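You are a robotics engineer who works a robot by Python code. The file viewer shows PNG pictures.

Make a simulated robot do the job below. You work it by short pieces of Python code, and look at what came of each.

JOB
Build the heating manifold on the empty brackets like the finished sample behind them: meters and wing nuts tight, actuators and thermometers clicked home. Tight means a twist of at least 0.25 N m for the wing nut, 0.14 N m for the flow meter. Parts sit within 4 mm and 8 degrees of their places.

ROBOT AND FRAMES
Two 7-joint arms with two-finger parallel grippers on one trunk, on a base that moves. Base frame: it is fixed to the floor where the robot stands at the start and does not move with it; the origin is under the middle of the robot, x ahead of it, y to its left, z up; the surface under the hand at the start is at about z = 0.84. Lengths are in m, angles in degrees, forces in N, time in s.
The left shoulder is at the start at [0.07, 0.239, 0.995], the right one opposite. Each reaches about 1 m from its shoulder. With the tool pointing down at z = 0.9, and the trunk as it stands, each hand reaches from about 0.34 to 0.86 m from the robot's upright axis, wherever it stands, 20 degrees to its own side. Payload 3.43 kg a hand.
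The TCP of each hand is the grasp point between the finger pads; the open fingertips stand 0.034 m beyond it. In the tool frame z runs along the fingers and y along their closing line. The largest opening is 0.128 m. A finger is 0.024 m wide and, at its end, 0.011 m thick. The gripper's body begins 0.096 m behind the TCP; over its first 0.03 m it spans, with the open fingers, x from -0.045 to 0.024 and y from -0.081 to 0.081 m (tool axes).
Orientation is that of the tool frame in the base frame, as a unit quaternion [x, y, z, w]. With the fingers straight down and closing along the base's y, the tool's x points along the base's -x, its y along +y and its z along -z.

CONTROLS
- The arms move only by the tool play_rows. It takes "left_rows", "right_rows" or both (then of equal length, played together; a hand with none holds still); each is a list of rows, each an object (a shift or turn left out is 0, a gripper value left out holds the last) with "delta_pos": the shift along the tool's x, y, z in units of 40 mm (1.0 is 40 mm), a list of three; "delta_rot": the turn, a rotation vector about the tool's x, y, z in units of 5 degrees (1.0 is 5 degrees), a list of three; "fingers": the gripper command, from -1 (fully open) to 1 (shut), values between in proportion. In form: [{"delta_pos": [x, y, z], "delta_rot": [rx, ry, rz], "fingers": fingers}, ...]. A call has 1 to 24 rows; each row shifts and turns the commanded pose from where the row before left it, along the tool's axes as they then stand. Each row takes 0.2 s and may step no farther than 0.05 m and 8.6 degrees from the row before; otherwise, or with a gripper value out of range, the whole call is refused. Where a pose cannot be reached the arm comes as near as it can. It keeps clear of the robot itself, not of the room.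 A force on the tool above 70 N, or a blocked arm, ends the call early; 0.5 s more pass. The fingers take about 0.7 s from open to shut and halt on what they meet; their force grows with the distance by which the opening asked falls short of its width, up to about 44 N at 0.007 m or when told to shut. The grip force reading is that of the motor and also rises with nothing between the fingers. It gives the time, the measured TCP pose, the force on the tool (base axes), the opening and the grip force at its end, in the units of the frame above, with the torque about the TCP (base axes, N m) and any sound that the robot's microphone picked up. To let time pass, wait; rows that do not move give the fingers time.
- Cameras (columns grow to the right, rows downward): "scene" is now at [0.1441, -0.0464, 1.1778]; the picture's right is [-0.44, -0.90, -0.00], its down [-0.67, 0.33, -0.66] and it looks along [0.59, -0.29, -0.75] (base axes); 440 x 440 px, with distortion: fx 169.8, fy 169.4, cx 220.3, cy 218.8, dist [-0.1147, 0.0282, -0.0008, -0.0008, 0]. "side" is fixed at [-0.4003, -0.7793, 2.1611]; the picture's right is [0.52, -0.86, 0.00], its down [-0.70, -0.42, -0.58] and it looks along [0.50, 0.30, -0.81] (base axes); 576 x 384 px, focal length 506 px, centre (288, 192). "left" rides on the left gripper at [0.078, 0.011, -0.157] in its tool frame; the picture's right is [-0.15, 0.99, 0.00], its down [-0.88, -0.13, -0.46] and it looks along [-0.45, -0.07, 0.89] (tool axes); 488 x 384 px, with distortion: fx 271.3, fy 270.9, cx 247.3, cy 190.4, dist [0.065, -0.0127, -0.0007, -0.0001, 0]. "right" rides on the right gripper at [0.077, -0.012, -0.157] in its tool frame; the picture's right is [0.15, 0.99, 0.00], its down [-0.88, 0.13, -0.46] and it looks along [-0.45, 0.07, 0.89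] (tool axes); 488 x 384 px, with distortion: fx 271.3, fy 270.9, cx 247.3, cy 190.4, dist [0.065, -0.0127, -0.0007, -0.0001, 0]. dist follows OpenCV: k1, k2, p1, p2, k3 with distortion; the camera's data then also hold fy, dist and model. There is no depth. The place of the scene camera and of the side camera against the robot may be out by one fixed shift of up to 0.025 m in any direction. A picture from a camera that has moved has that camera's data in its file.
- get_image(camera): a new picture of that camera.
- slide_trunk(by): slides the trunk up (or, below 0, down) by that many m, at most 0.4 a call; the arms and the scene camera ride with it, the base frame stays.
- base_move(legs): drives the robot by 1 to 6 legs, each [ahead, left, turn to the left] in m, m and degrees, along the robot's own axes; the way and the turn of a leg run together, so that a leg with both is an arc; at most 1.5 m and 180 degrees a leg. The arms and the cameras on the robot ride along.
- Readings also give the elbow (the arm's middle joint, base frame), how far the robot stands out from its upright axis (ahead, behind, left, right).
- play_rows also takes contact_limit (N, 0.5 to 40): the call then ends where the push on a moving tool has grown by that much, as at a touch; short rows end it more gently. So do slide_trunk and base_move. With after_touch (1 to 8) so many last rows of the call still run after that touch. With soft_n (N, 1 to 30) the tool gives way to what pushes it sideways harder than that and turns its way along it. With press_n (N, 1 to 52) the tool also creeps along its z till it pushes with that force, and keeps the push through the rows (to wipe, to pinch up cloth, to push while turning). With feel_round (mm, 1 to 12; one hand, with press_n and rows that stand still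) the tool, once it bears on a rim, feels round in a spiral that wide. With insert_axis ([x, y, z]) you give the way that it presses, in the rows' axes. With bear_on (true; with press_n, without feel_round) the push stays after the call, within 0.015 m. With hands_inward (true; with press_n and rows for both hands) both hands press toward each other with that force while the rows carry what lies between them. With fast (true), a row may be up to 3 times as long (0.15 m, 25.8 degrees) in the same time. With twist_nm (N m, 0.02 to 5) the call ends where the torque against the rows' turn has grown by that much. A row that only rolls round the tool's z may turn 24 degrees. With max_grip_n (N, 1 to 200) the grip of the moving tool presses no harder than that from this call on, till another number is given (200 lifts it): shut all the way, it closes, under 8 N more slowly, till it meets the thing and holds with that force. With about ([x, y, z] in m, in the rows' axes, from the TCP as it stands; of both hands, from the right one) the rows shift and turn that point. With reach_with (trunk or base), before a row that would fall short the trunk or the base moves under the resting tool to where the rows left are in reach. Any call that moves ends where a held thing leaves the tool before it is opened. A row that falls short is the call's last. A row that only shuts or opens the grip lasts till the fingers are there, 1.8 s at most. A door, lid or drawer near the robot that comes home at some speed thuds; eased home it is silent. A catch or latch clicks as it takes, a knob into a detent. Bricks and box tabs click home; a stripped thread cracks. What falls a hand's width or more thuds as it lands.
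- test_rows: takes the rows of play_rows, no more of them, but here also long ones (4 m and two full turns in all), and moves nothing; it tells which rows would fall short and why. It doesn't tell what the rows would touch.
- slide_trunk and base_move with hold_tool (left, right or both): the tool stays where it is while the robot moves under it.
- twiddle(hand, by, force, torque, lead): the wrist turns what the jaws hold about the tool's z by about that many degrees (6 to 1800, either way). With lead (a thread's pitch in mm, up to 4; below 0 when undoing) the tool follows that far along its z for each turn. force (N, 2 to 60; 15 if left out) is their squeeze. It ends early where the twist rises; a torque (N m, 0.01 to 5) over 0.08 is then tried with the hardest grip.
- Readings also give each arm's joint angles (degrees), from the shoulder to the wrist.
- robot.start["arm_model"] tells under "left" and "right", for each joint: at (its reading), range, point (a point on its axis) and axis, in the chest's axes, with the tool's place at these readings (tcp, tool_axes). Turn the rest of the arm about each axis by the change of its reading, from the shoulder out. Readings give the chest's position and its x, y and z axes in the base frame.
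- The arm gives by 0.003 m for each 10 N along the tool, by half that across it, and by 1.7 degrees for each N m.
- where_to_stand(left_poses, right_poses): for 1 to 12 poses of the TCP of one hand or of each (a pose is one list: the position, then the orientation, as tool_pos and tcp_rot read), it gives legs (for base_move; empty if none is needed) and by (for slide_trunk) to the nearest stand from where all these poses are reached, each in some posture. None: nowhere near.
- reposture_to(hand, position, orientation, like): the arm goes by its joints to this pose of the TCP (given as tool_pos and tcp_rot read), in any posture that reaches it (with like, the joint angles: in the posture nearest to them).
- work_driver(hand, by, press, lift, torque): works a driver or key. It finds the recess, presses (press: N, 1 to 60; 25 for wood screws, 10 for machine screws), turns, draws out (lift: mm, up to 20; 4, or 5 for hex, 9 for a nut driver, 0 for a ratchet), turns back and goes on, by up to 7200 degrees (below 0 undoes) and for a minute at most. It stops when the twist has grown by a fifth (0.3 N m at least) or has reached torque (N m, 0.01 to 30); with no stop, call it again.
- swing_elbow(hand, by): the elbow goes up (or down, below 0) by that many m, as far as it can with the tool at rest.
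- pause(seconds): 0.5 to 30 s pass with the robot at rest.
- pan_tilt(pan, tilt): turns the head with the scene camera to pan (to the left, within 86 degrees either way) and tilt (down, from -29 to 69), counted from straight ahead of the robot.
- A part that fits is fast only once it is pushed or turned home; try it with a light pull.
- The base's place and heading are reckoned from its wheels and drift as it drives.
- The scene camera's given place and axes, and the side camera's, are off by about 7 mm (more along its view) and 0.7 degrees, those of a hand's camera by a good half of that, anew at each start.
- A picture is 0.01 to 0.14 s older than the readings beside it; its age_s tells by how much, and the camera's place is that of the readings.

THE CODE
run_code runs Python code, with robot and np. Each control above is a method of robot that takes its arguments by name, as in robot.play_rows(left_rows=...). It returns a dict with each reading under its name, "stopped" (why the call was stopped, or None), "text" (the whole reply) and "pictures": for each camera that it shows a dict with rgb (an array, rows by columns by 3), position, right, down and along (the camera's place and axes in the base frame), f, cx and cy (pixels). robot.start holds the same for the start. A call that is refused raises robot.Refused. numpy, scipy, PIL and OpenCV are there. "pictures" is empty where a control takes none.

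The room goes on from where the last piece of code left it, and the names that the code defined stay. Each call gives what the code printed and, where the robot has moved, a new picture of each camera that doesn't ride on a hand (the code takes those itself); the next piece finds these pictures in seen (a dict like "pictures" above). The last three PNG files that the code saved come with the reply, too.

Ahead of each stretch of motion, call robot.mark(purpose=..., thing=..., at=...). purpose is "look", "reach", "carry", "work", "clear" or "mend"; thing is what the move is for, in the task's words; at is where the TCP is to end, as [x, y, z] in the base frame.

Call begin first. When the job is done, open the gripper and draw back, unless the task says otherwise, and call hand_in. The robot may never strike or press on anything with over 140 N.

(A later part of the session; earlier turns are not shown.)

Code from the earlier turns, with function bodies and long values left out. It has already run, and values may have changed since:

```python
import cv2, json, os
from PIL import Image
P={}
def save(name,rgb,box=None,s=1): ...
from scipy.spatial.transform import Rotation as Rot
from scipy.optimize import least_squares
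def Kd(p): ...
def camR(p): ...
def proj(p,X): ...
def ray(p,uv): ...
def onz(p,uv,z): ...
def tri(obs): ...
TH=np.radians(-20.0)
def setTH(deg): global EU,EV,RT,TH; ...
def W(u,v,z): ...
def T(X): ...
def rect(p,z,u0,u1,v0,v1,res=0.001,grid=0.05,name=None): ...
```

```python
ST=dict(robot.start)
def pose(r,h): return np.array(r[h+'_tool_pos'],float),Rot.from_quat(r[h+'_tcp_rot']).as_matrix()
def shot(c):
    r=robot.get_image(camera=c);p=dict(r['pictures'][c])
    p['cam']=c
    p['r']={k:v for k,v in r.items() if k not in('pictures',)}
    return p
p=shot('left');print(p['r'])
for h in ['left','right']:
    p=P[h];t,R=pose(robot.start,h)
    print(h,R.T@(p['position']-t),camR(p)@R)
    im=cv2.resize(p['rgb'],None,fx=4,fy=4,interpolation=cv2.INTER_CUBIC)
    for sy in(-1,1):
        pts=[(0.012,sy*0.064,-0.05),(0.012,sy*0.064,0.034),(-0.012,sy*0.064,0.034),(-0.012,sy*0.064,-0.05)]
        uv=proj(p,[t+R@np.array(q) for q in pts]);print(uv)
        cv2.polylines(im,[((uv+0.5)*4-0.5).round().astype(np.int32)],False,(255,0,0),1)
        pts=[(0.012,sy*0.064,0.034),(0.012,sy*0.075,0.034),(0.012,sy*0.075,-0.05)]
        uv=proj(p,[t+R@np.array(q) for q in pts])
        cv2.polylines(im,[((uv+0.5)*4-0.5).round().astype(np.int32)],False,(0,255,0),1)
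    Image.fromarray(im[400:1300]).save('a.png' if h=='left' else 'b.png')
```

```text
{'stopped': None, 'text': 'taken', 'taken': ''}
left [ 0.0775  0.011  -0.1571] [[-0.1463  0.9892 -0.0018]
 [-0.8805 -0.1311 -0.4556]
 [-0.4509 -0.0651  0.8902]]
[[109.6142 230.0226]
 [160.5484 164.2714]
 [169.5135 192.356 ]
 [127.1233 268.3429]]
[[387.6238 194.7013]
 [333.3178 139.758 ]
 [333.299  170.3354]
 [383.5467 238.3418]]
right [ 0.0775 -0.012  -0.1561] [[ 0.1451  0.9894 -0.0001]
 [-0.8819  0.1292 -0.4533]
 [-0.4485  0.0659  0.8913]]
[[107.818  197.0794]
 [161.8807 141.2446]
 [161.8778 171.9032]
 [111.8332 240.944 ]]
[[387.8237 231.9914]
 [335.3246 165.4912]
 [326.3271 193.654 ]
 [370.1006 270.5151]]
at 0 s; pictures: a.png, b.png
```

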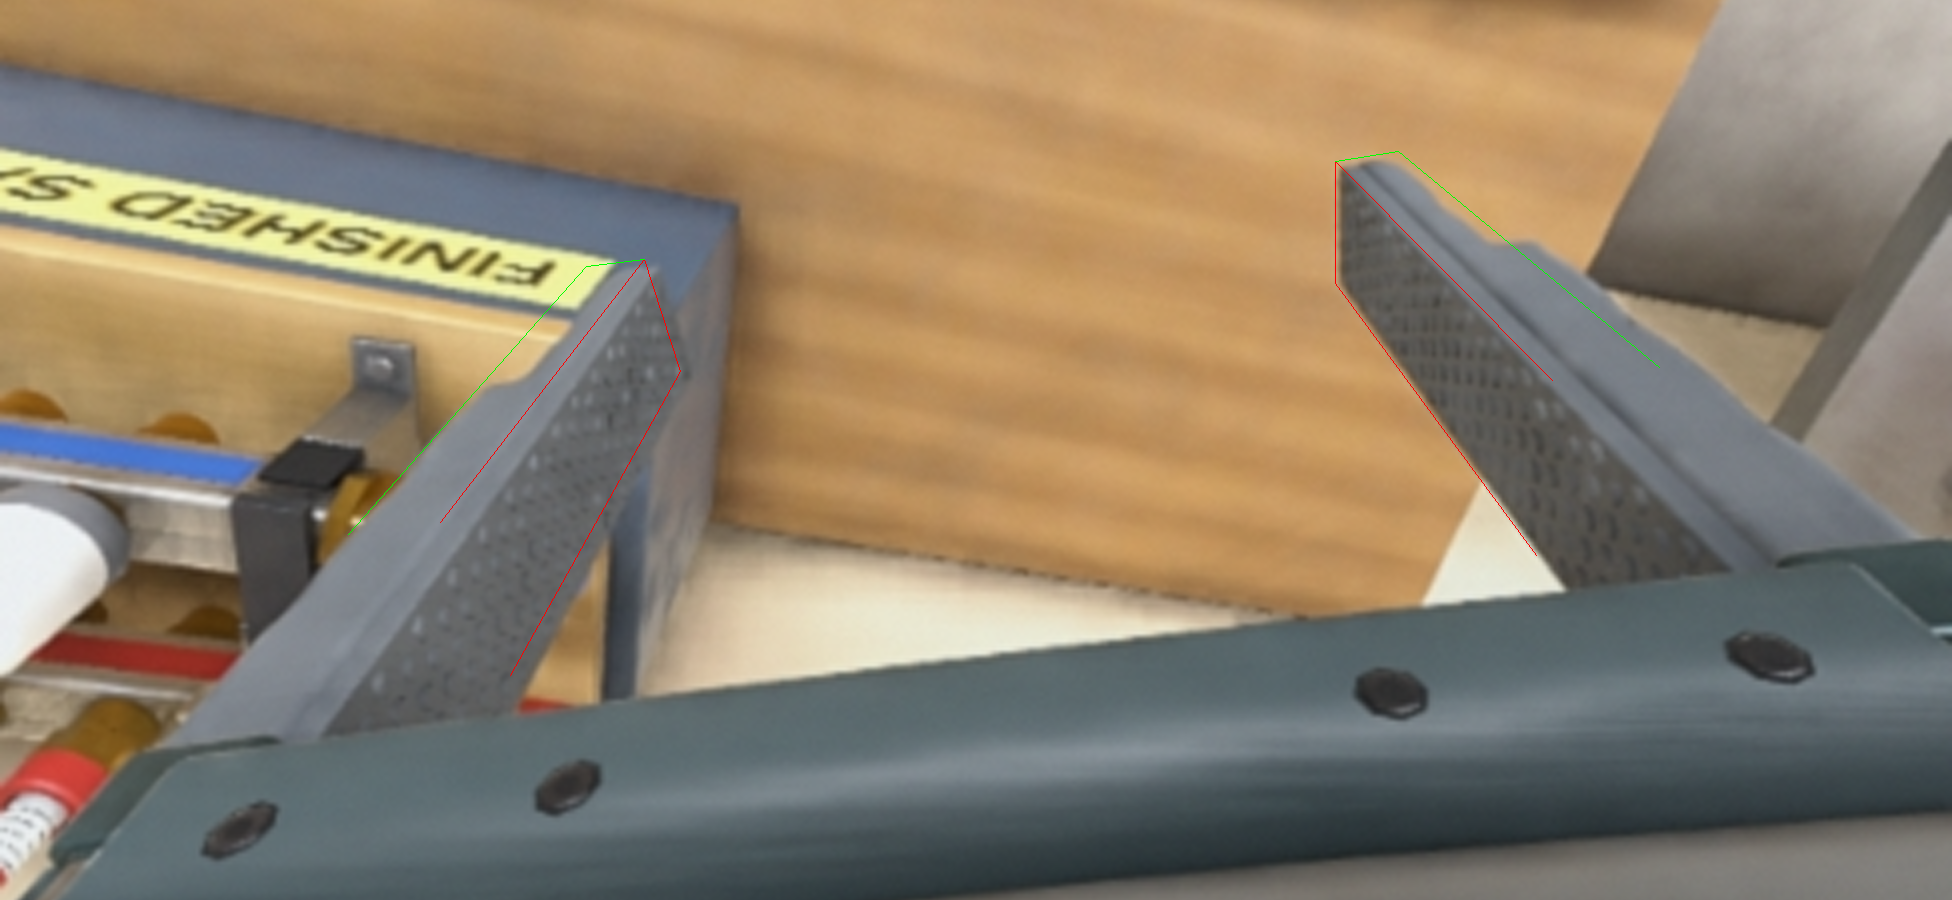

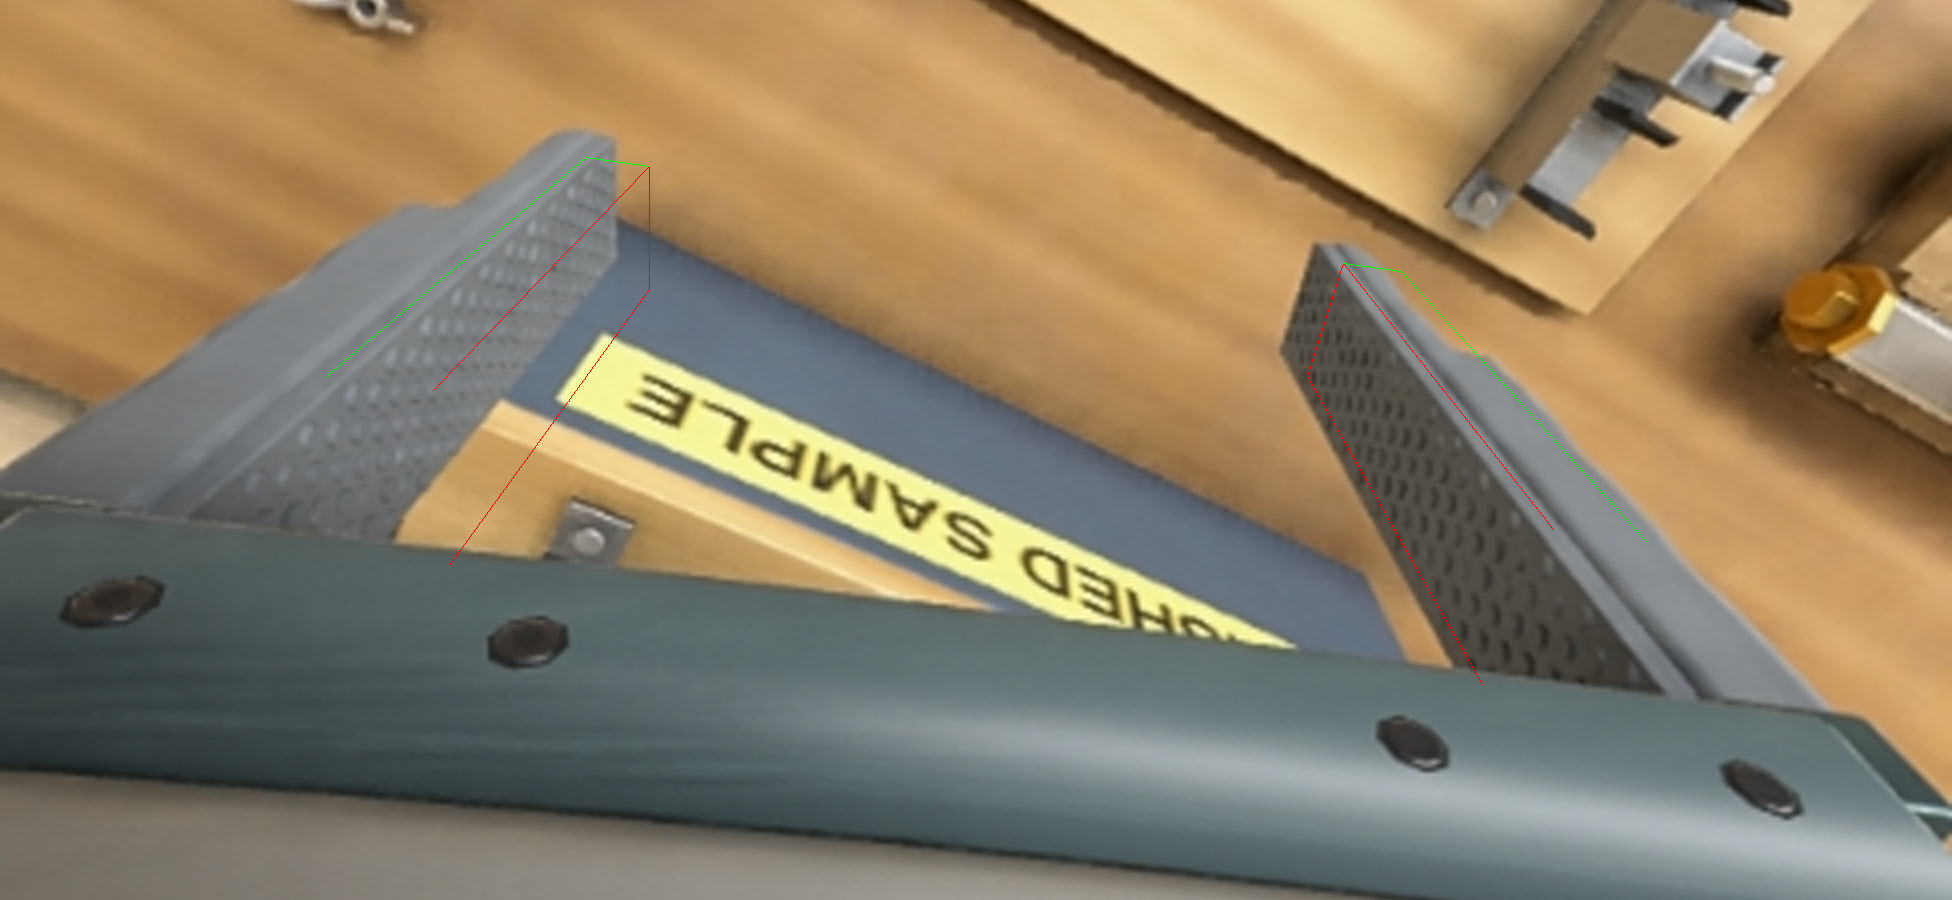

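```python
AM=robot.start['arm_model']
def fk(h,q,chest=None):
    m=AM[h];R=np.eye(3);t=np.zeros(3);pts=[]
    for i in range(7):
        pts.append(R@np.array(m['point'][i])+t)
        a=np.array(m['axis'][i]);a=a/np.linalg.norm(a);p=np.array(m['point'][i])
        Ri=Rot.from_rotvec(a*np.radians(q[i]-m['at'][i])).as_matrix()
        t=t+R@(p-Ri@p);R=R@Ri
    X=R@np.array(m['tcp'])+t;Rt=R@np.array(m['tool_axes']).T
    c=np.array(ST['chest position']) if chest is None else np.array(chest)
    A=np.array(ST['chest axes']).T
    return A@X+c,A@Rt,[A@p+c for p in pts]
for h in ['left','right']:
    print(fk(h,ST[h+'_joint angles'])[:2])
def Rdown(psi):
    # psi: direction (deg, bench frame, from +u toward +v) of the tool's x (the camera side)
    a=np.radians(psi)+TH
    x=np.array([np.cos(a),np.sin(a),0]);z=np.array([0,0,-1.]);return np.stack([x,np.cross(z,x),z],1)
def psi_of(R):
    x=T(R[:,0]);return np.degrees(np.arctan2(x[1],x[0]))%360
def ik(h,X,R,q0,chest=None,w=0.002):
    rg=np.array(AM[h]['range'],float);q0=np.clip(np.array(q0,float),rg[:,0]+.01,rg[:,1]-.01)
    def f(q):
        x,r,_=fk(h,q,chest);return np.r_[(x-X)*1000,Rot.from_matrix(r@R.T).as_rotvec()*300,(q-q0)*w]
    s=least_squares(f,q0,bounds=(rg[:,0],rg[:,1]));return s.x,np.abs(s.fun[:6]).max()
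def track(h,wps,q,chest=None,n=6):
    x0,R0,_=fk(h,q,chest);a=np.r_[T(x0),psi_of(R0)]
    for wp in wps:
        wp=np.array(wp,float)
        for s in np.linspace(0,1,n+1)[1:]:
            b=a+(wp-a)*s;q,e=ik(h,W(*b[:3]),Rdown(b[3]),q,chest)
        a=wp;print(h,wp,q.round(0),round(e,2),'elbow',T(fk(h,q,chest)[2][3]).round(2))
    return q
print(psi_of(pose(ST,'left')[1]),T(pose(ST,'left')[0]),T(pose(ST,'right')[0]))
for ps in (270,90):
    track('left',[(0.378,0.32,1.05,ps),(0.378,0.32,0.91,ps),(0.476,-0.15,1.0,ps),(0.476,-0.15,0.91,ps),(0.476,0.32,0.91,ps),(0.378,-0.15,0.91,ps)],ST['left_joint angles'])
for ps in (270,90):
    track('right',[(0.43,-0.54,1.05,ps),(0.43,-0.54,0.88,ps),(0.43,-0.04,1.0,180),(0.57,-0.77,0.92,180),(0.57,-0.77,0.92,ps),(0.378,0.03,0.98,ps),(0.378,0.03,0.98,180)],ST['right_joint angles'])
```

```text
(array([ 0.5833, -0.0358,  1.2283]), array([[-1.    ,  0.0004,  0.0029],
       [ 0.0003,  1.    , -0.0005],
       [-0.0029, -0.0005, -1.    ]]))
(array([ 0.4127, -0.433 ,  1.1519]), array([[-1.    ,  0.0011,  0.0014],
       [ 0.0011,  1.    , -0.001 ],
       [-0.0014, -0.001 , -1.    ]]))
200.0 [0.5665 0.1645 1.2253] [ 0.5413 -0.2665  1.1492]
left [  0.378   0.32    1.05  270.   ] [ 156.   29. -132.  111.  -38.   77.  -57.] 0.0 elbow [0.09 0.49 1.34]
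left [  0.378   0.32    0.91  270.   ] [ 147.   28. -139.  123.  -51.   58.  -48.] 0.0 elbow [0.14 0.5  1.31]
left [  0.476  -0.15    1.    270.   ] [126. -23. -90.  69. -54.  88. -19.] 5.5 elbow [0.34 0.17 1.22]
left [  0.476  -0.15    0.91  270.   ] [115. -23. -90.  76. -66.  85. -12.] 5.43 elbow [0.38 0.18 1.16]
left [  0.476   0.32    0.91  270.   ] [111.  33. -95. 106. -71.  91. -38.] 0.0 elbow [0.24 0.56 1.13]
left [  0.378  -0.15    0.91  270.   ] [119. -22. -87.  92. -63.  81.   2.] 0.0 elbow [0.36 0.19 1.19]
left [ 0.378  0.32   1.05  90.   ] [ 103.   30.  -54.  124.  -57.  115. -172.] 73.11 elbow [0.27 0.56 1.1 ]
left [ 0.378  0.32   0.91  90.   ] [  89.   30.  -59.  135.  -71.  115. -172.] 64.11 elbow [0.28 0.56 1.01]
left [ 0.476 -0.15   1.    90.   ] [ 104.  -23.  -65.   83.  -83.  108. -172.] 41.94 elbow [0.4  0.19 1.1 ]
left [ 0.476 -0.15   0.91  90.   ] [  98.  -23.  -73.   87.  -87.  102. -172.] 36.86 elbow [0.41 0.19 1.06]
left [ 0.476  0.32   0.91  90.   ] [  90.   26.  -64.  125.  -80.  115. -172.] 97.15 elbow [0.3  0.53 1.01]
left [ 0.378 -0.15   0.91  90.   ] [ 107.  -23.  -78.   93.  -74.   94. -172.] 1.37 elbow [0.39 0.19 1.11]
right [  0.43  -0.54   1.05 270.  ] [ 170.   75. -147.   88.  107. -115.  -63.] 197.39 elbow [ 0.33 -0.57  1.12]
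right [  0.43  -0.54   0.88 270.  ] [  95.  117.  -72.  118.   99. -111.  -68.] 0.0 elbow [ 0.13 -0.63  0.99]
right [  0.43  -0.04   1.   180.  ] [ 113.   43.  -73.  128.  125. -104.  112.] 0.0 elbow [ 0.52 -0.35  1.14]
right [  0.57  -0.77   0.92 180.  ] [  23.  102.  -16.   48.   92. -103.  -26.] 0.0 elbow [ 0.29 -0.6   1.08]
right [  0.57  -0.77   0.92 270.  ] [  24.  101.  -15.   48.   92. -103. -116.] 0.0 elbow [ 0.29 -0.6   1.08]
right [  0.378   0.03    0.98  270.   ] [-53. 147.  90. 130. 126. -85.  26.] 3.46 elbow [ 0.5  -0.29  1.22]
right [  0.378   0.03    0.98  180.   ] [-53. 147.  90. 130. 126. -85. 116.] 3.43 elbow [ 0.5  -0.29  1.22]
right [ 0.43 -0.54  1.05 90.  ] [ 170.   75. -147.   88.  107. -115.  117.] 197.45 elbow [ 0.33 -0.57  1.12]
right [ 0.43 -0.54  0.88 90.  ] [  95.  117.  -72.  118.   99. -111.  112.] 0.0 elbow [ 0.13 -0.63  0.99]
right [  0.43  -0.04   1.   180.  ] [ 105.   40.  -63.  128.  124. -110.  116.] 0.0 elbow [ 0.54 -0.33  1.1 ]
right [  0.57  -0.77   0.92 180.  ] [  23.  102.  -16.   48.   92. -103.  -26.] 0.0 elbow [ 0.29 -0.6   1.08]
right [ 0.57 -0.77  0.92 90.  ] [  23.  102.  -16.   48.   94. -102.   64.] 0.0 elbow [ 0.29 -0.6   1.08]
right [ 0.378  0.03   0.98  90.   ] [-24. 147.  52. 130. 143. -63. 172.] 35.21 elbow [ 0.38 -0.34  1.33]
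right [  0.378   0.03    0.98  180.   ] [-53. 147.  90. 130. 126. -85. 116.] 3.43 elbow [ 0.5  -0.29  1.22]
at 0 s; pictures: none, as the robot has not moved
```

```python
def margin(h,q):
    rg=np.array(AM[h]['range'],float);return np.minimum(q-rg[:,0],rg[:,1]-q)
def ik2(h,X,R,q0,chest):
    rg=np.array(AM[h]['range'],float);q0=np.clip(np.array(q0,float),rg[:,0]+.01,rg[:,1]-.01)
    def f(q):
        x,r,_=fk(h,q,chest);m=margin(h,q)
        return np.r_[(x-X)*1000,Rot.from_matrix(r@R.T).as_rotvec()*300,(q-q0)*0.003,np.maximum(0,25-m)*0.02]
    s=least_squares(f,q0,bounds=(rg[:,0],rg[:,1]));return s.x,np.abs(s.fun[:6]).max()
ik=lambda h,X,R,q0,chest=None: ik2(h,X,R,q0,chest)
for dz in (0.15,0.25):
    ch=np.array(ST['chest position'])+[0,0,dz];print('dz',dz)
    track('left',[(0.378,0.32,1.05,270),(0.378,0.32,0.91,270),(0.476,-0.15,1.0,270),(0.476,-0.15,0.91,270),(0.476,0.32,0.91,270),(0.378,-0.15,0.91,270)],ST['left_joint angles'],ch,4)
    track('right',[(0.43,-0.54,1.05,270),(0.43,-0.54,0.88,270),(0.43,-0.04,1.0,180),(0.57,-0.77,0.92,180),(0.57,-0.77,0.92,270),(0.378,0.03,0.98,180),(0.378,-0.1,1.05,90),(0.378,-0.1,1.05,270),(0.476,-0.1,1.1,180)],ST['right_joint angles'],ch,4)
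```

```text
dz 0.15
left [  0.378   0.32    1.05  270.   ] [ 135.   36. -123.  124.  -61.   70.  -38.] 0.0 elbow [0.16 0.56 1.39]
left [  0.378   0.32    0.91  270.   ] [ 115.   37. -122.  128.  -83.   65.  -26.] 0.0 elbow [0.22 0.58 1.28]
left [  0.476  -0.15    1.    270.   ] [105. -23. -90.  80. -75.  86.  -8.] 6.58 elbow [0.4  0.19 1.25]
left [  0.476  -0.15    0.91  270.   ] [ 90. -23. -90.  82. -90.  89.  -5.] 7.59 elbow [0.41 0.19 1.15]
left [  0.476   0.32    0.91  270.   ] [ 90.  35. -90. 110. -90.  90. -34.] 0.0 elbow [0.26 0.58 1.15]
left [  0.378  -0.15    0.91  270.   ] [ 90. -23. -90.  98. -90.  89.  11.] 4.17 elbow [0.41 0.19 1.15]
right [  0.43  -0.54   1.05 270.  ] [ 66. 123. -57. 117. 107. -95. -72.] 0.0 elbow [ 0.1  -0.62  1.25]
right [  0.43  -0.54   0.88 270.  ] [ 69. 120. -86. 121.  92. -73. -69.] 0.0 elbow [ 0.12 -0.62  1.21]
right [  0.43  -0.04   1.   180.  ] [ 132.   40. -123.  139.  110.  -66.  106.] 0.0 elbow [ 0.49 -0.35  1.37]
right [  0.57  -0.77   0.92 180.  ] [ 79.  98. -80.  55.  92. -90. -22.] 0.0 elbow [ 0.27 -0.61  1.16]
right [  0.57  -0.77   0.92 270.  ] [  79.   98.  -80.   55.   92.  -90. -112.] 0.0 elbow [ 0.27 -0.61  1.16]
right [  0.378   0.03    0.98  180.   ] [ 132.   23. -122.  140.  109.  -54.  120.] 0.0 elbow [ 0.49 -0.23  1.4 ]
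right [ 0.378 -0.1    1.05  90.   ] [ 163.   34. -147.  144.  132.  -53.  172.] 12.67 elbow [ 0.35 -0.37  1.49]
right [  0.378  -0.1     1.05  270.   ] [ 156.   40. -138.  144.  127.  -60.    2.] 13.49 elbow [ 0.39 -0.39  1.45]
right [  0.476  -0.1     1.1   180.   ] [ 144.   51. -122.  130.  123.  -81.   87.] 0.0 elbow [ 0.43 -0.43  1.37]
dz 0.25
left [  0.378   0.32    1.05  270.   ] [ 121.   37. -123.  128.  -77.   66.  -29.] 0.0 elbow [0.2  0.58 1.42]
left [  0.378   0.32    0.91  270.   ] [ 101.   36. -122.  126.  -98.   64.  -21.] 0.0 elbow [0.24 0.59 1.3 ]
left [  0.476  -0.15    1.    270.   ] [ 88. -23. -90.  82. -92.  89.  -5.] 7.58 elbow [0.41 0.19 1.23]
left [  0.476  -0.15    0.91  270.   ] [  73.  -23.  -90.   79. -107.   93.   -8.] 6.39 elbow [0.39 0.19 1.13]
left [  0.476   0.32    0.91  270.   ] [  79.   34.  -91.  108. -101.   86.  -35.] 0.0 elbow [0.26 0.57 1.18]
left [  0.378  -0.15    0.91  270.   ] [  71.  -23.  -93.   95. -107.   96.    7.] 0.01 elbow [0.39 0.19 1.12]
right [  0.43  -0.54   1.05 270.  ] [ 69. 122. -74. 120.  98. -82. -71.] 0.0 elbow [ 0.1  -0.62  1.33]
right [  0.43  -0.54   0.88 270.  ] [  68.  114. -100.  117.   84.  -58.  -66.] 0.0 elbow [ 0.16 -0.63  1.3 ]
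right [  0.43  -0.04   1.   180.  ] [ 115.   40. -122.  141.   90.  -66.  116.] 0.0 elbow [ 0.54 -0.33  1.38]
right [  0.57  -0.77   0.92 180.  ] [ 109.   96. -122.   53.   97.  -78.  -24.] 0.0 elbow [ 0.28 -0.61  1.22]
right [  0.57  -0.77   0.92 270.  ] [ 109.   96. -122.   53.   97.  -78. -114.] 0.0 elbow [ 0.28 -0.61  1.22]
right [  0.378   0.03    0.98  180.   ] [ 113.   23. -122.  141.   86.  -60.  133.] 0.0 elbow [ 0.55 -0.2   1.39]
right [ 0.378 -0.1    1.05  90.   ] [ 146.   41. -147.  143.  118.  -52.  172.] 40.39 elbow [ 0.44 -0.38  1.51]
right [  0.378  -0.1     1.05  270.   ] [ 142.   34. -147.  144.  110.  -47.    8.] 34.62 elbow [ 0.45 -0.33  1.52]
right [  0.476  -0.1     1.1   180.   ] [ 130.   53. -122.  136.  108.  -75.   94.] 0.0 elbow [ 0.47 -0.43  1.41]
at 0 s; pictures: none, as the robot has not moved
```

```python
CH0=np.array(ST['chest position']);CA0=np.array(ST['chest axes']).T
def sim_stand(u0,v0,dz):
    ST['chest axes']=RT.T.tolist();ch=W(u0,v0,0.995+dz);print('stand',u0,v0,dz)
    track('left',[(0.378,0.32,1.05,270),(0.378,0.32,0.91,270),(0.476,-0.15,1.0,270),(0.476,-0.15,0.91,270),(0.476,0.32,0.91,270),(0.378,-0.15,0.91,270)],ST['left_joint angles'],ch,4)
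    track('right',[(0.43,-0.54,1.05,270),(0.43,-0.54,0.88,270),(0.43,-0.04,1.0,180),(0.57,-0.77,0.92,180),(0.68,-0.62,0.87,180),(0.378,0.03,0.98,180),(0.378,-0.1,1.05,90),(0.378,-0.25,1.05,90),(0.378,-0.25,1.05,270),(0.476,-0.1,1.1,180)],ST['right_joint angles'],ch,4)
    ST['chest axes']=CA0.T.tolist()
sim_stand(-0.03,-0.12,0.0)
sim_stand(-0.03,-0.12,0.15)
```

```text
stand -0.03 -0.12 0.0
left [  0.378   0.32    1.05  270.   ] [ 154.   68. -121.  111.  -58.  110.  -47.] 0.0 elbow [0.13 0.51 1.15]
left [  0.378   0.32    0.91  270.   ] [ 144.   77. -124.  124.  -71.   99.  -45.] 0.0 elbow [0.12 0.53 1.08]
left [  0.476  -0.15    1.    270.   ] [ 132.   10. -108.   95.  -49.   80.  -16.] 0.0 elbow [0.36 0.17 1.27]
left [  0.476  -0.15    0.91  270.   ] [ 126.    9. -113.  102.  -56.   71.  -11.] 0.0 elbow [0.39 0.16 1.24]
left [  0.476   0.32    0.91  270.   ] [ 134.   66. -123.  109.  -72.   93.  -52.] 0.0 elbow [0.19 0.5  1.12]
left [  0.378  -0.15    0.91  270.   ] [ 130.   10. -108.  117.  -56.   66.    3.] 0.0 elbow [0.37 0.17 1.26]
right [  0.43  -0.54   1.05 270.  ] [ 151.   62. -124.  105.  121. -104.  -51.] 0.0 elbow [ 0.16 -0.72  1.19]
right [  0.43  -0.54   0.88 270.  ] [ 133.   71. -123.  119.  106.  -92.  -45.] 0.0 elbow [ 0.17 -0.75  1.1 ]
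right [  0.43  -0.04   1.   180.  ] [ 139.    3. -112.   97.  139.  -73.   75.] 0.0 elbow [ 0.33 -0.35  1.31]
right [  0.57  -0.77   0.92 180.  ] [ 125.   61. -124.   61.  106.  -95.   -4.] 0.0 elbow [ 0.24 -0.72  1.12]
right [  0.68  -0.62   0.87 180.  ] [ 113.   44. -121.   58.  111.  -87.    8.] 0.0 elbow [ 0.34 -0.64  1.11]
right [  0.378   0.03    0.98  180.   ] [129.  -3. -97.  97. 129. -78.  93.] 0.0 elbow [ 0.37 -0.3   1.26]
right [ 0.378 -0.1    1.05  90.   ] [ 151.   10. -116.  106.  148.  -72.  161.] 0.0 elbow [ 0.25 -0.41  1.36]
right [ 0.378 -0.25   1.05  90.   ] [ 153.   30. -120.  117.  141.  -78.  156.] 0.0 elbow [ 0.23 -0.55  1.33]
right [  0.378  -0.25    1.05  270.   ] [136.  35. -97. 117. 132. -91. -10.] 0.0 elbow [ 0.3  -0.58  1.26]
right [  0.476  -0.1     1.1   180.   ] [ 140.   10. -109.   85.  139.  -89.   66.] 0.0 elbow [ 0.32 -0.4   1.32]
stand -0.03 -0.12 0.15
left [  0.378   0.32    1.05  270.   ] [ 142.   78. -124.  125.  -72.   98.  -45.] 0.0 elbow [0.12 0.53 1.23]
left [  0.378   0.32    0.91  270.   ] [ 119.   82. -122.  129.  -89.   85.  -43.] 0.0 elbow [0.12 0.54 1.17]
left [  0.476  -0.15    1.    270.   ] [ 113.   12. -105.  105.  -69.   76.   -3.] 0.0 elbow [0.43 0.18 1.31]
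left [  0.476  -0.15    0.91  270.   ] [ 107.   10. -110.  106.  -78.   69.    1.] 0.0 elbow [0.45 0.17 1.26]
left [  0.476   0.32    0.91  270.   ] [ 115.   69. -122.  113.  -85.   79.  -49.] 0.0 elbow [0.2  0.51 1.21]
left [  0.378  -0.15    0.91  270.   ] [ 107.    9. -108.  122.  -82.   69.   19.] 0.0 elbow [0.45 0.16 1.26]
right [  0.43  -0.54   1.05 270.  ] [ 136.   70. -123.  118.  108.  -93.  -46.] 0.0 elbow [ 0.17 -0.75  1.26]
right [  0.43  -0.54   0.88 270.  ] [ 112.   73. -122.  122.   90.  -78.  -43.] 0.0 elbow [ 0.18 -0.76  1.19]
right [  0.43  -0.04   1.   180.  ] [ 119.    5. -108.  107.  115.  -69.   93.] 0.0 elbow [ 0.42 -0.36  1.34]
right [  0.57  -0.77   0.92 180.  ] [ 110.   65. -122.   67.  103.  -81.   -1.] 0.0 elbow [ 0.24 -0.73  1.2 ]
right [  0.68  -0.62   0.87 180.  ] [ 100.   46. -120.   60.  108.  -74.   10.] 0.0 elbow [ 0.35 -0.65  1.19]
right [  0.378   0.03    0.98  180.   ] [109.  -4. -97. 105. 107. -77. 106.] 0.0 elbow [ 0.44 -0.3   1.28]
right [ 0.378 -0.1    1.05  90.   ] [ 149.    1. -130.  119.  145.  -46.  161.] 0.0 elbow [ 0.28 -0.34  1.5 ]
right [ 0.378 -0.25   1.05  90.   ] [ 148.   24. -134.  131.  129.  -53.  162.] 0.0 elbow [ 0.27 -0.51  1.47]
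right [  0.378  -0.25    1.05  270.   ] [ 122.   36. -102.  131.  115.  -79.    0.] 0.0 elbow [ 0.35 -0.58  1.33]
right [  0.476  -0.1     1.1   180.   ] [ 131.   11. -113.  101.  129.  -73.   75.] 0.0 elbow [ 0.37 -0.41  1.42]
at 0 s; pictures: none, as the robot has not moved
```

```python
PICS={}
def snap(name,c,n=3):
    ps=[robot.get_image(camera=c)['pictures'][c] for i in range(n)]
    p=dict(ps[-1]);p['rgb']=np.mean([q['rgb'] for q in ps],0).round().astype(np.uint8);p['cam']=c;p['name']=name
    p['position']=np.array(p['position'],float)
    PICS[name]=p;return p
for c in ['scene','side','left','right']: snap(c+'0',c,4)
LAST=dict(robot.start)
def upd(r,show=True):
    global LAST
    LAST={k:v for k,v in r.items() if k!='pictures'}
    if show: print(r['text'])
    return r
d=W(-0.03,-0.12,0);leg=Rot.from_euler('z',10,degrees=True).apply(d)
print(leg)
robot.mark(purpose='reach',thing='red flow bar (square up to the bench)',at=[float(x) for x in W(0.56,-0.16,1.225)])
r=upd(robot.base_move(legs=[[float(leg[0]),float(leg[1]),-20.0]]))
print(r['pictures'].keys())
for c in ['scene','side','left','right']: snap(c+'1',c,4)
save('a.png',PICS['left1']['rgb'],s=3);save('b.png',PICS['right1']['rgb'],s=3)
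```

```text
[-0.0504 -0.113   0.    ]
clock: 2.4
left_tool_pos: [0.4679, -0.3463, 1.2248]
left_tcp_rot: [0.179, 0.984, 0.001, -0.001]
left_ft_force: [-0.4, -0.3, 0.2]
left_ft_torque: [-0.03, 0.0, 0.0]
left_finger_gap: 0.1279
left_gripper_force: 0.0
left_joint angles: [137.4, -6.5, -107.4, 36.2, -43.4, 115.0, -134.0]
left_elbow: [0.3271, -0.0809, 1.2979]
right_tool_pos: [0.1671, -0.6574, 1.1485]
right_tcp_rot: [0.179, 0.984, 0.001, 0.0]
right_ft_force: [0.5, 0.0, 0.4]
right_ft_torque: [0.01, 0.01, 0.0]
right_finger_gap: 0.1281
right_gripper_force: 0.0
right_joint angles: [162.5, 58.5, -124.4, 97.9, 128.4, -115.3, 37.0]
right_elbow: [-0.1254, -0.7129, 1.2257]
trunk travel left (down, up): [-0.475, 0.465]
robot x, y, heading: [-0.0674, -0.1047, -20.6]
stands out: [0.646, 0.299, 0.304, 0.677]
chest position: [-0.066, -0.1053, 0.9946]
chest axes: [[0.9361, -0.3518, -0.0032], [0.3518, 0.9361, 0.0021], [0.0022, -0.0031, 1.0]]
head pan, tilt: [-26.0, 48.4]
dict_keys([])
at 2 s; pictures: scene, side, a.png, b.png
```

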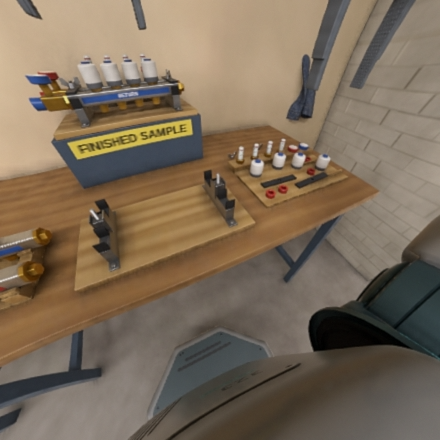

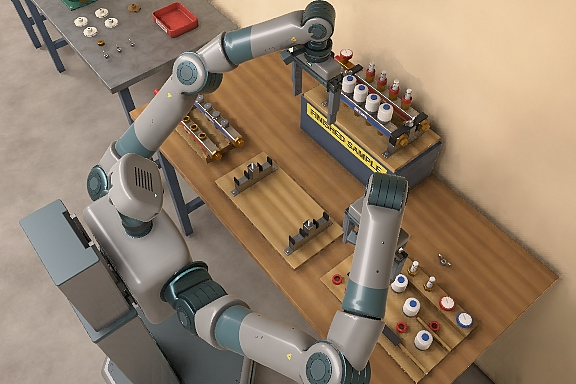

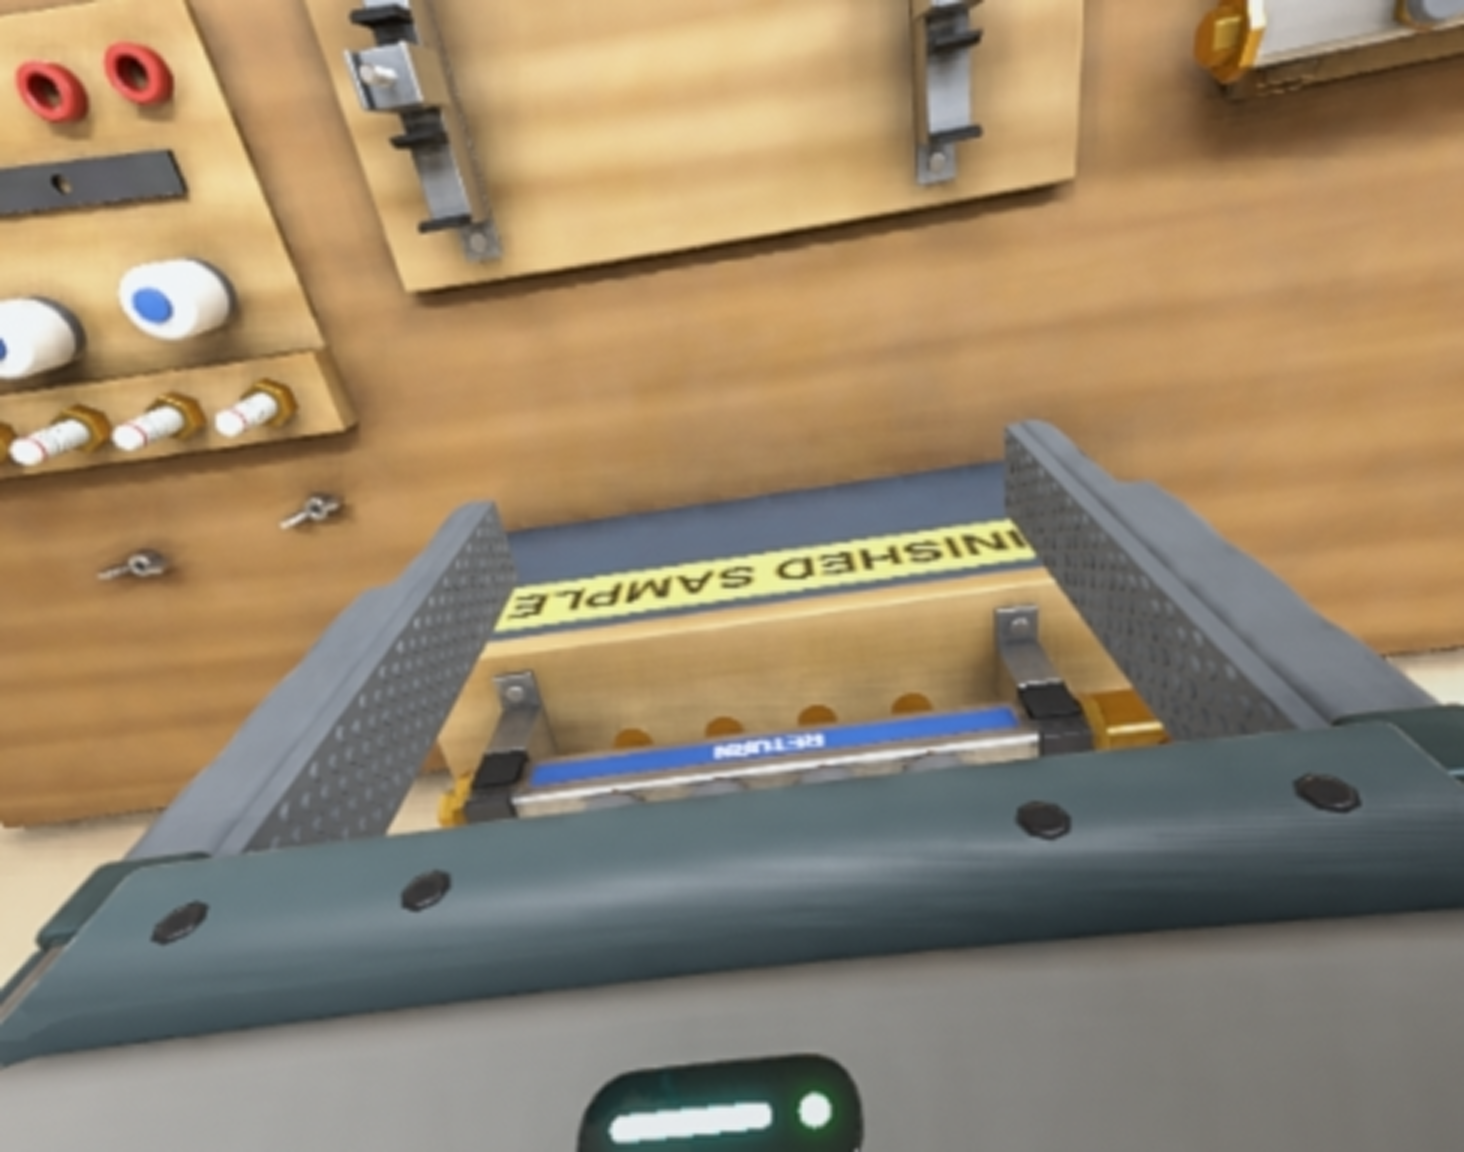

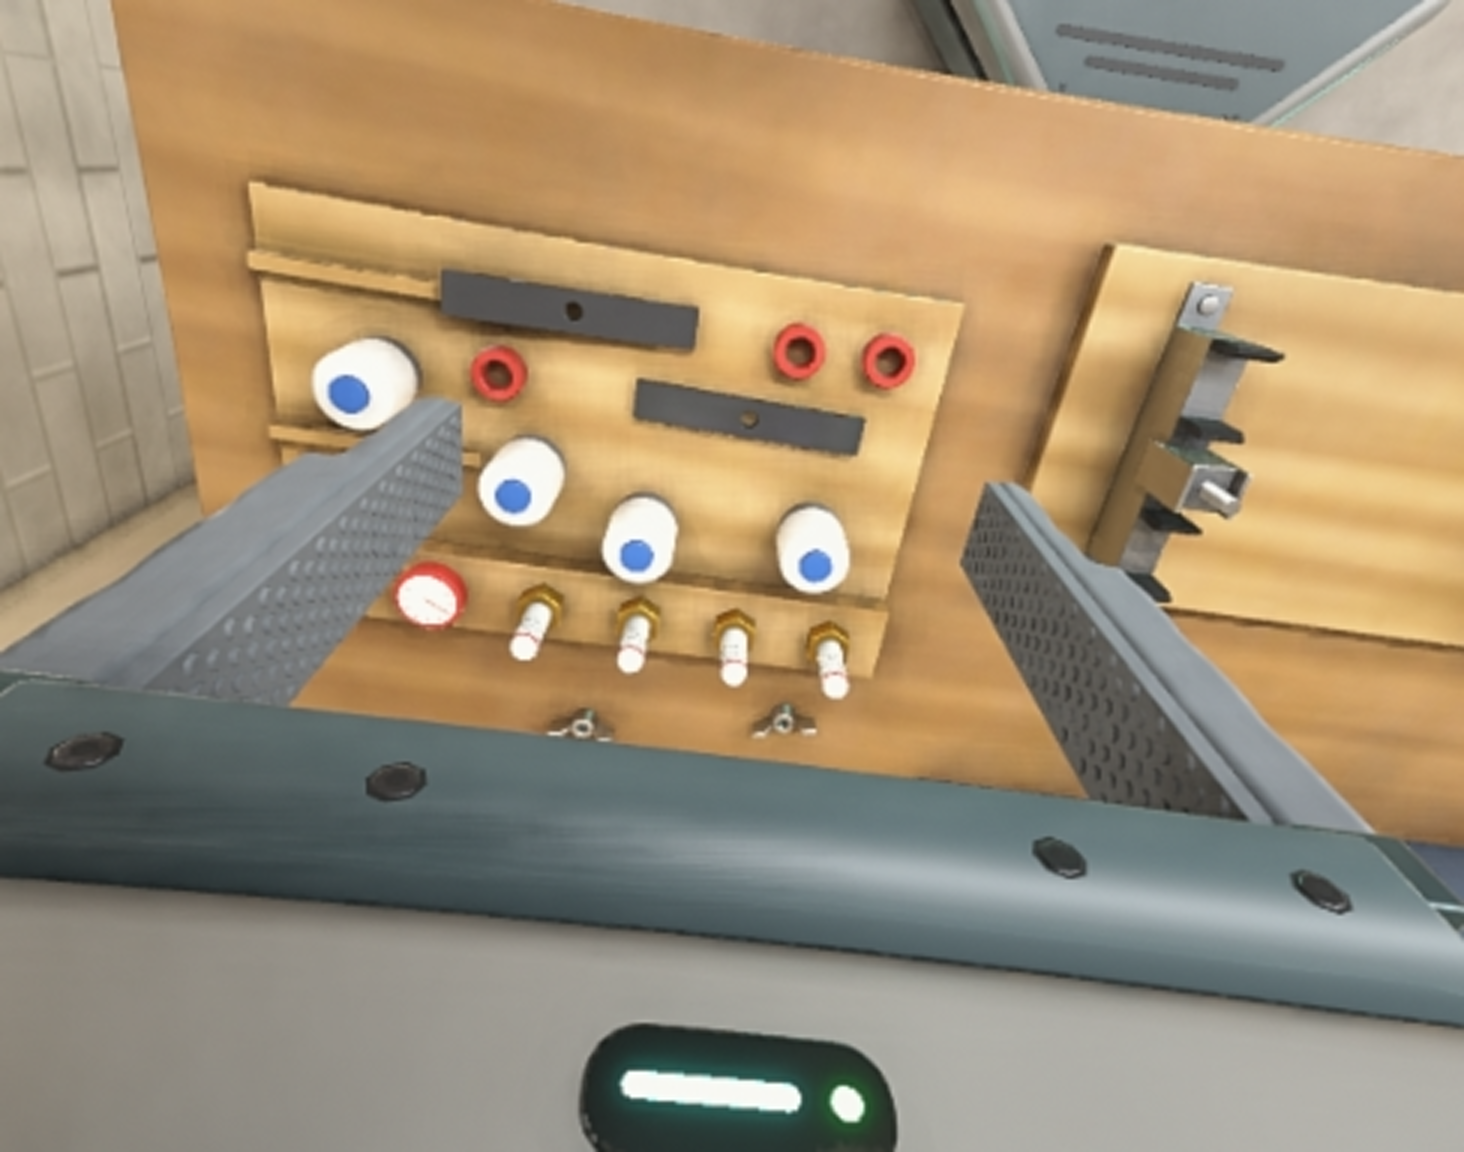

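```python
def cur(h):
    t,R=pose(LAST,h);return np.r_[T(t),psi_of(R)]
def g2f(g): return float(np.clip(1-2*g/0.128,-1,1))
def rounded(pts,rad):
    # pts: array n x k (u,v,z,psi,...) ; corner rounding by position distance
    pts=[np.array(p,float) for p in pts];out=[pts[0]]
    for i in range(1,len(pts)-1):
        a,b,c=pts[i-1],pts[i],pts[i+1]
        la=np.linalg.norm((b-a)[:3]);lc=np.linalg.norm((c-b)[:3]);r=rad[i-1] if hasattr(rad,'__len__') else rad
        if la<1e-6 or lc<1e-6 or r<=0: out.append(b);continue
        fa=min(r/la,0.5 if i>1 else 0.9);fc=min(r/lc,0.5 if i<len(pts)-2 else 0.9)
        p0=b+(a-b)*fa;p2=b+(c-b)*fc
        for s in np.linspace(0,1,15): out.append((1-s)**2*p0+2*s*(1-s)*b+s*s*p2)
    out.append(pts[-1]);return np.array(out)
def sample(poly,step,dpsi=7.8,n=None,ease=True):
    d=np.diff(poly,axis=0)
    m=np.maximum(np.linalg.norm(d[:,:3],axis=1)/step,np.abs(d[:,3])/dpsi)+1e-9
    S=np.r_[0,np.cumsum(m)];L=S[-1]
    def prof(n):
        w=np.ones(n)
        if ease and n>=3: w[0]=0.55;w[-1]=0.4
        if ease and n>=6: w[-2]=0.75
        return w
    if n is None:
        n=1
        while prof(n).sum()<L-1e-6: n+=1
    w=prof(n);s=np.cumsum(w)/w.sum()*L
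    return np.stack([np.interp(s,S,poly[:,k]) for k in range(poly.shape[1])],1)
GAP={'left':0.128,'right':0.128}
TILT={'left':np.eye(3),'right':np.eye(3)}
def plan(h,wps,step=0.045,rad=0.04,n=None,ease=True):
    # waypoints: (u,v,z,psi[,gap])
    c=cur(h);g=GAP[h];pts=[np.r_[c,g]];useg=any(len(w)>4 for w in wps)
    for w in wps:
        if len(w)>4: g=w[4]
        ps=w[3] if w[3] is not None else pts[-1][3]
        pts.append(np.r_[w[:3],ps,g])
    k=np.round((pts[1][3]-pts[0][3])/360) if abs(pts[1][3]-pts[0][3])>270 else 0
    pts[0][3]+=360*k
    Sm=sample(rounded(pts,rad),step,n=n,ease=ease)
    t,R=pose(LAST,h);rows=[]
    E=Rot.from_matrix(R@Rdown(pts[0][3]).T).as_rotvec()
    for i,s in enumerate(Sm):
        X=W(*s[:3]);f=max(0,1-(i+1)/min(len(Sm),4))
        Rn=Rot.from_rotvec(E*f).as_matrix()@Rdown(s[3])
        row={'delta_pos':[float(x) for x in R.T@(X-t)/0.04],'delta_rot':[float(x) for x in np.degrees(Rot.from_matrix(R.T@Rn).as_rotvec())/5]}
        if useg: row['fingers']=g2f(s[4])
        rows.append(row);t,R=X,Rn
    return rows,(g if useg else GAP[h])
def brief(r,h):
    t,R=pose(r,h);zt=T(R[:,2])
    s='%s t=%.1f uvz %s psi %.1f lean(u,v) %.1f %.1f gap %.4f grip %.1f F(uvz) %s Tq %s q %s'%(h,r['clock'],T(t).round(4),psi_of(R),np.degrees(zt[0]),np.degrees(zt[1]),r[h+'_finger_gap'],r[h+'_gripper_force'],T(r[h+'_ft_force']).round(1),T(r[h+'_ft_torque']).round(2),np.round(r[h+'_joint angles']).astype(int))
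    print(s)
    skip=('clock','left_tool','left_tcp','left_ft_force:','left_ft_torque:','left_finger','left_gripper','left_joint','left_elbow','right_tool','right_tcp','right_ft_force:','right_ft_torque:','right_finger','right_gripper','right_joint','right_elbow','trunk travel','robot x','stands out','chest ','head pan')
    for l in r['text'].split('\n'):
        if l.strip() and not l.startswith(skip): print('   >>',l)
    if r.get('stopped'): print('   STOPPED',r['stopped'])
def play(h,rows,**kw):
    for i in range(0,len(rows),24):
        r=upd(robot.play_rows(**{h+'_rows':rows[i:i+24]},**kw),False);brief(r,h)
        if r.get('stopped'): break
    return r
def go(h,wps,step=0.045,rad=0.04,ease=True,hold=0,**kw):
    rows,g=plan(h,wps,step,rad,ease=ease);rows+= [{}]*hold
    r=play(h,rows,**kw);GAP[h]=g;return r
def mark(purpose,thing,uvz): robot.mark(purpose=purpose,thing=thing,at=[float(x) for x in W(*uvz[:3])])
mark('reach','red flow bar',(0.378,0.32,0.91))
r=upd(robot.slide_trunk(by=0.13,hold_tool='both'),False);brief(r,'left');brief(r,'right')
rows,_=plan('left',[(0.44,-0.06,1.06,205)]);print(len(rows));print(robot.test_rows(left_rows=rows)['text'])
r=go('left',[(0.44,-0.06,1.06,205)]);print(r['pictures'].keys(),LAST['chest position'],LAST['robot x, y, heading'])
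for c in ['left','right','scene','side']: snap(c+'2',c,4)
save('a.png',PICS['left2']['rgb'],s=3)
```

```text
left t=5.0 uvz [ 0.558  -0.1633  1.2236] psi 179.4 lean(u,v) -0.1 0.1 gap 0.1279 grip 0.0 F(uvz) [-0.3  0.3  0.1] Tq [ 0.   -0.01 -0.02] q [ 134    4 -109   68  -45   94 -122]
right t=5.0 uvz [ 0.3821 -0.5594  1.1471] psi 179.4 lean(u,v) -0.0 0.1 gap 0.1281 grip 0.0 F(uvz) [-0.1  0.4  0.6] Tq [0.01 0.   0.  ] q [ 158   69 -128  115  120 -105   42]
7
every row is in reach
left t=7.6 uvz [ 0.4382 -0.059   1.0623] psi 204.9 lean(u,v) 0.0 -0.1 gap 0.1279 grip 0.0 F(uvz) [ 0.6  0.6 -0.2] Tq [0.01 0.01 0.01] q [ 139   20 -121  117  -50   65  -80]
   >> left joints allow a turn about the tool's z of: [110.0, -280.0]
dict_keys([]) [-0.0652, -0.1051, 1.1242] [-0.0674, -0.1047, -20.6]
at 8 s; pictures: scene, side, a.png
```

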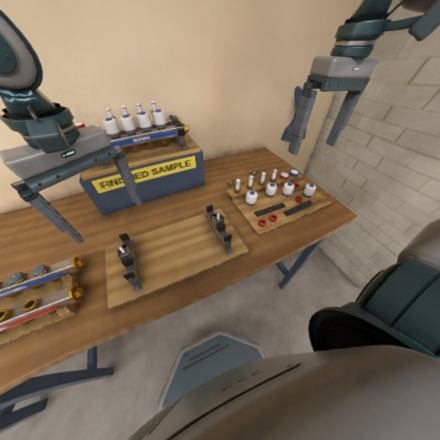

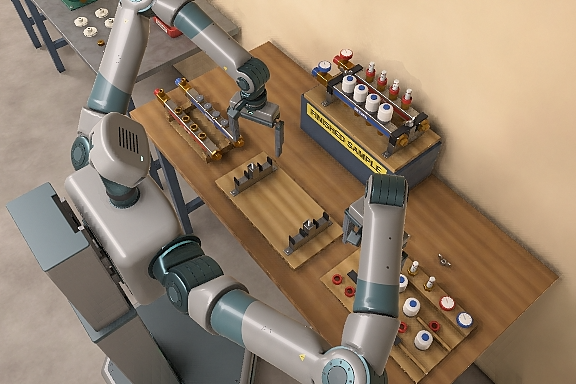

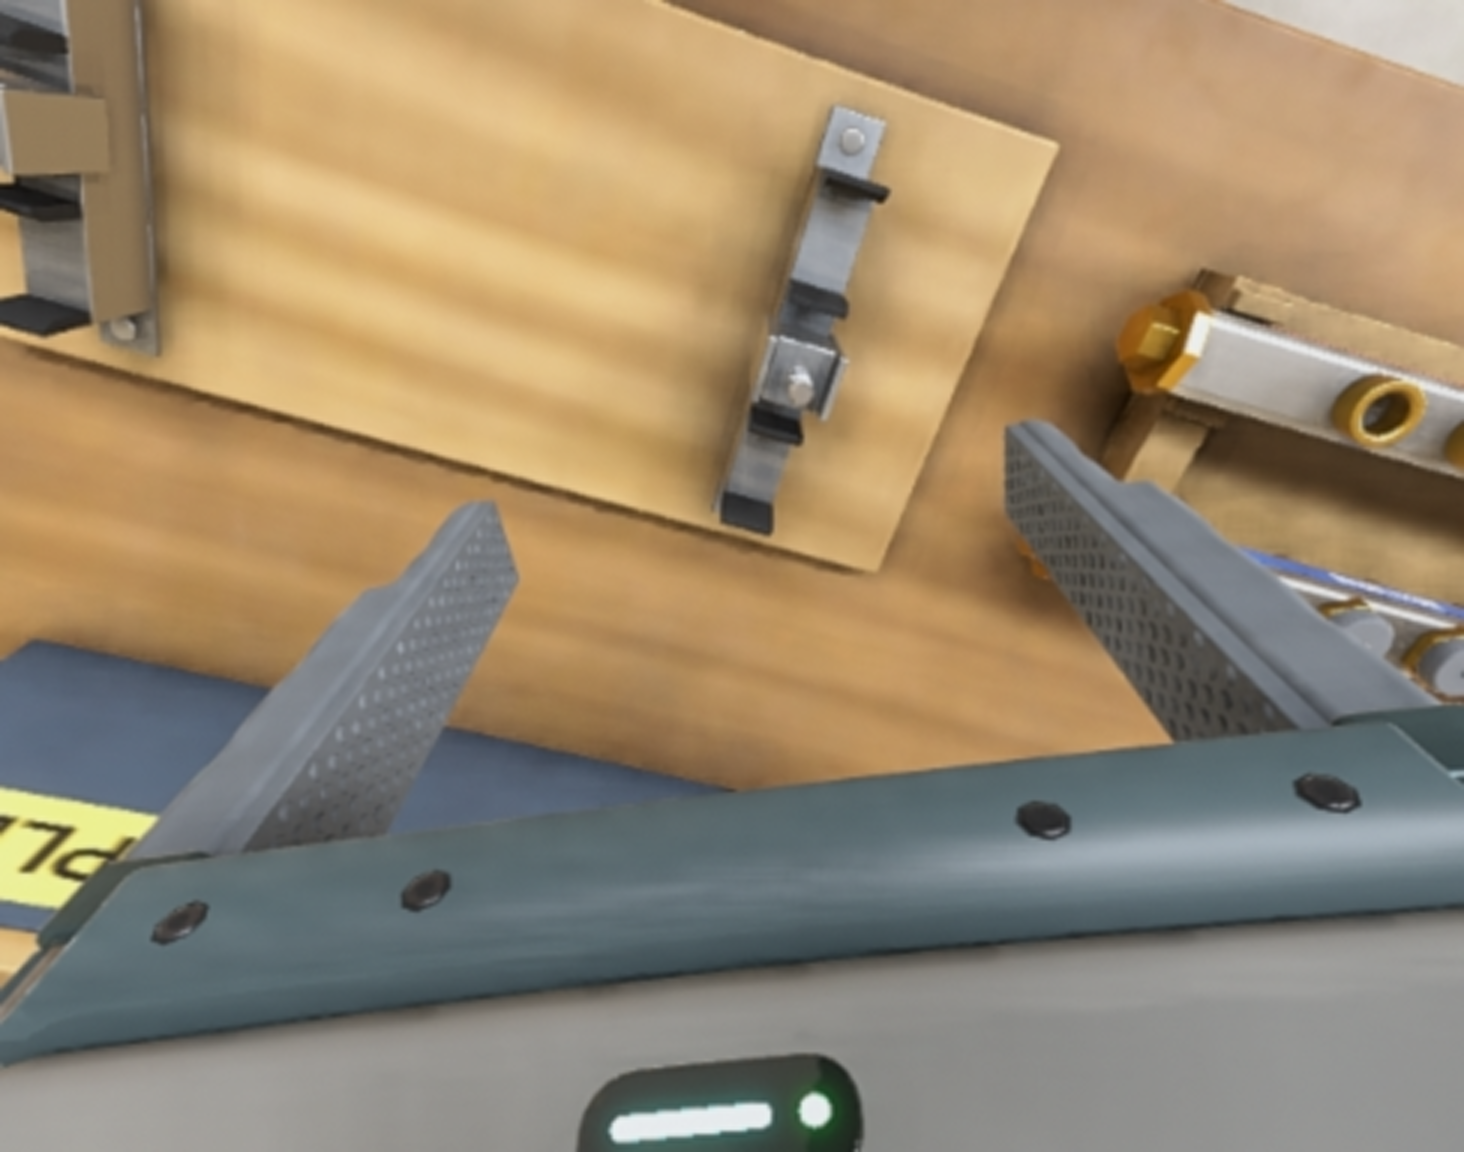

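```python
r=go('left',[(0.39,0.20,1.04,268,0.075)])
snap('left3','left',4);save('a.png',PICS['left3']['rgb'],s=3)
```

```text
left t=10.7 uvz [0.3888 0.1988 1.0394] psi 268.1 lean(u,v) -0.1 0.1 gap 0.0752 grip 0.1 F(uvz) [-0.6 -0.2  0.9] Tq [0.01 0.   0.03] q [ 141   62 -124  132  -65   85  -30]
   >> left joints allow a turn about the tool's z of: [140.0, -210.0]
at 11 s; pictures: scene, side, a.png
```

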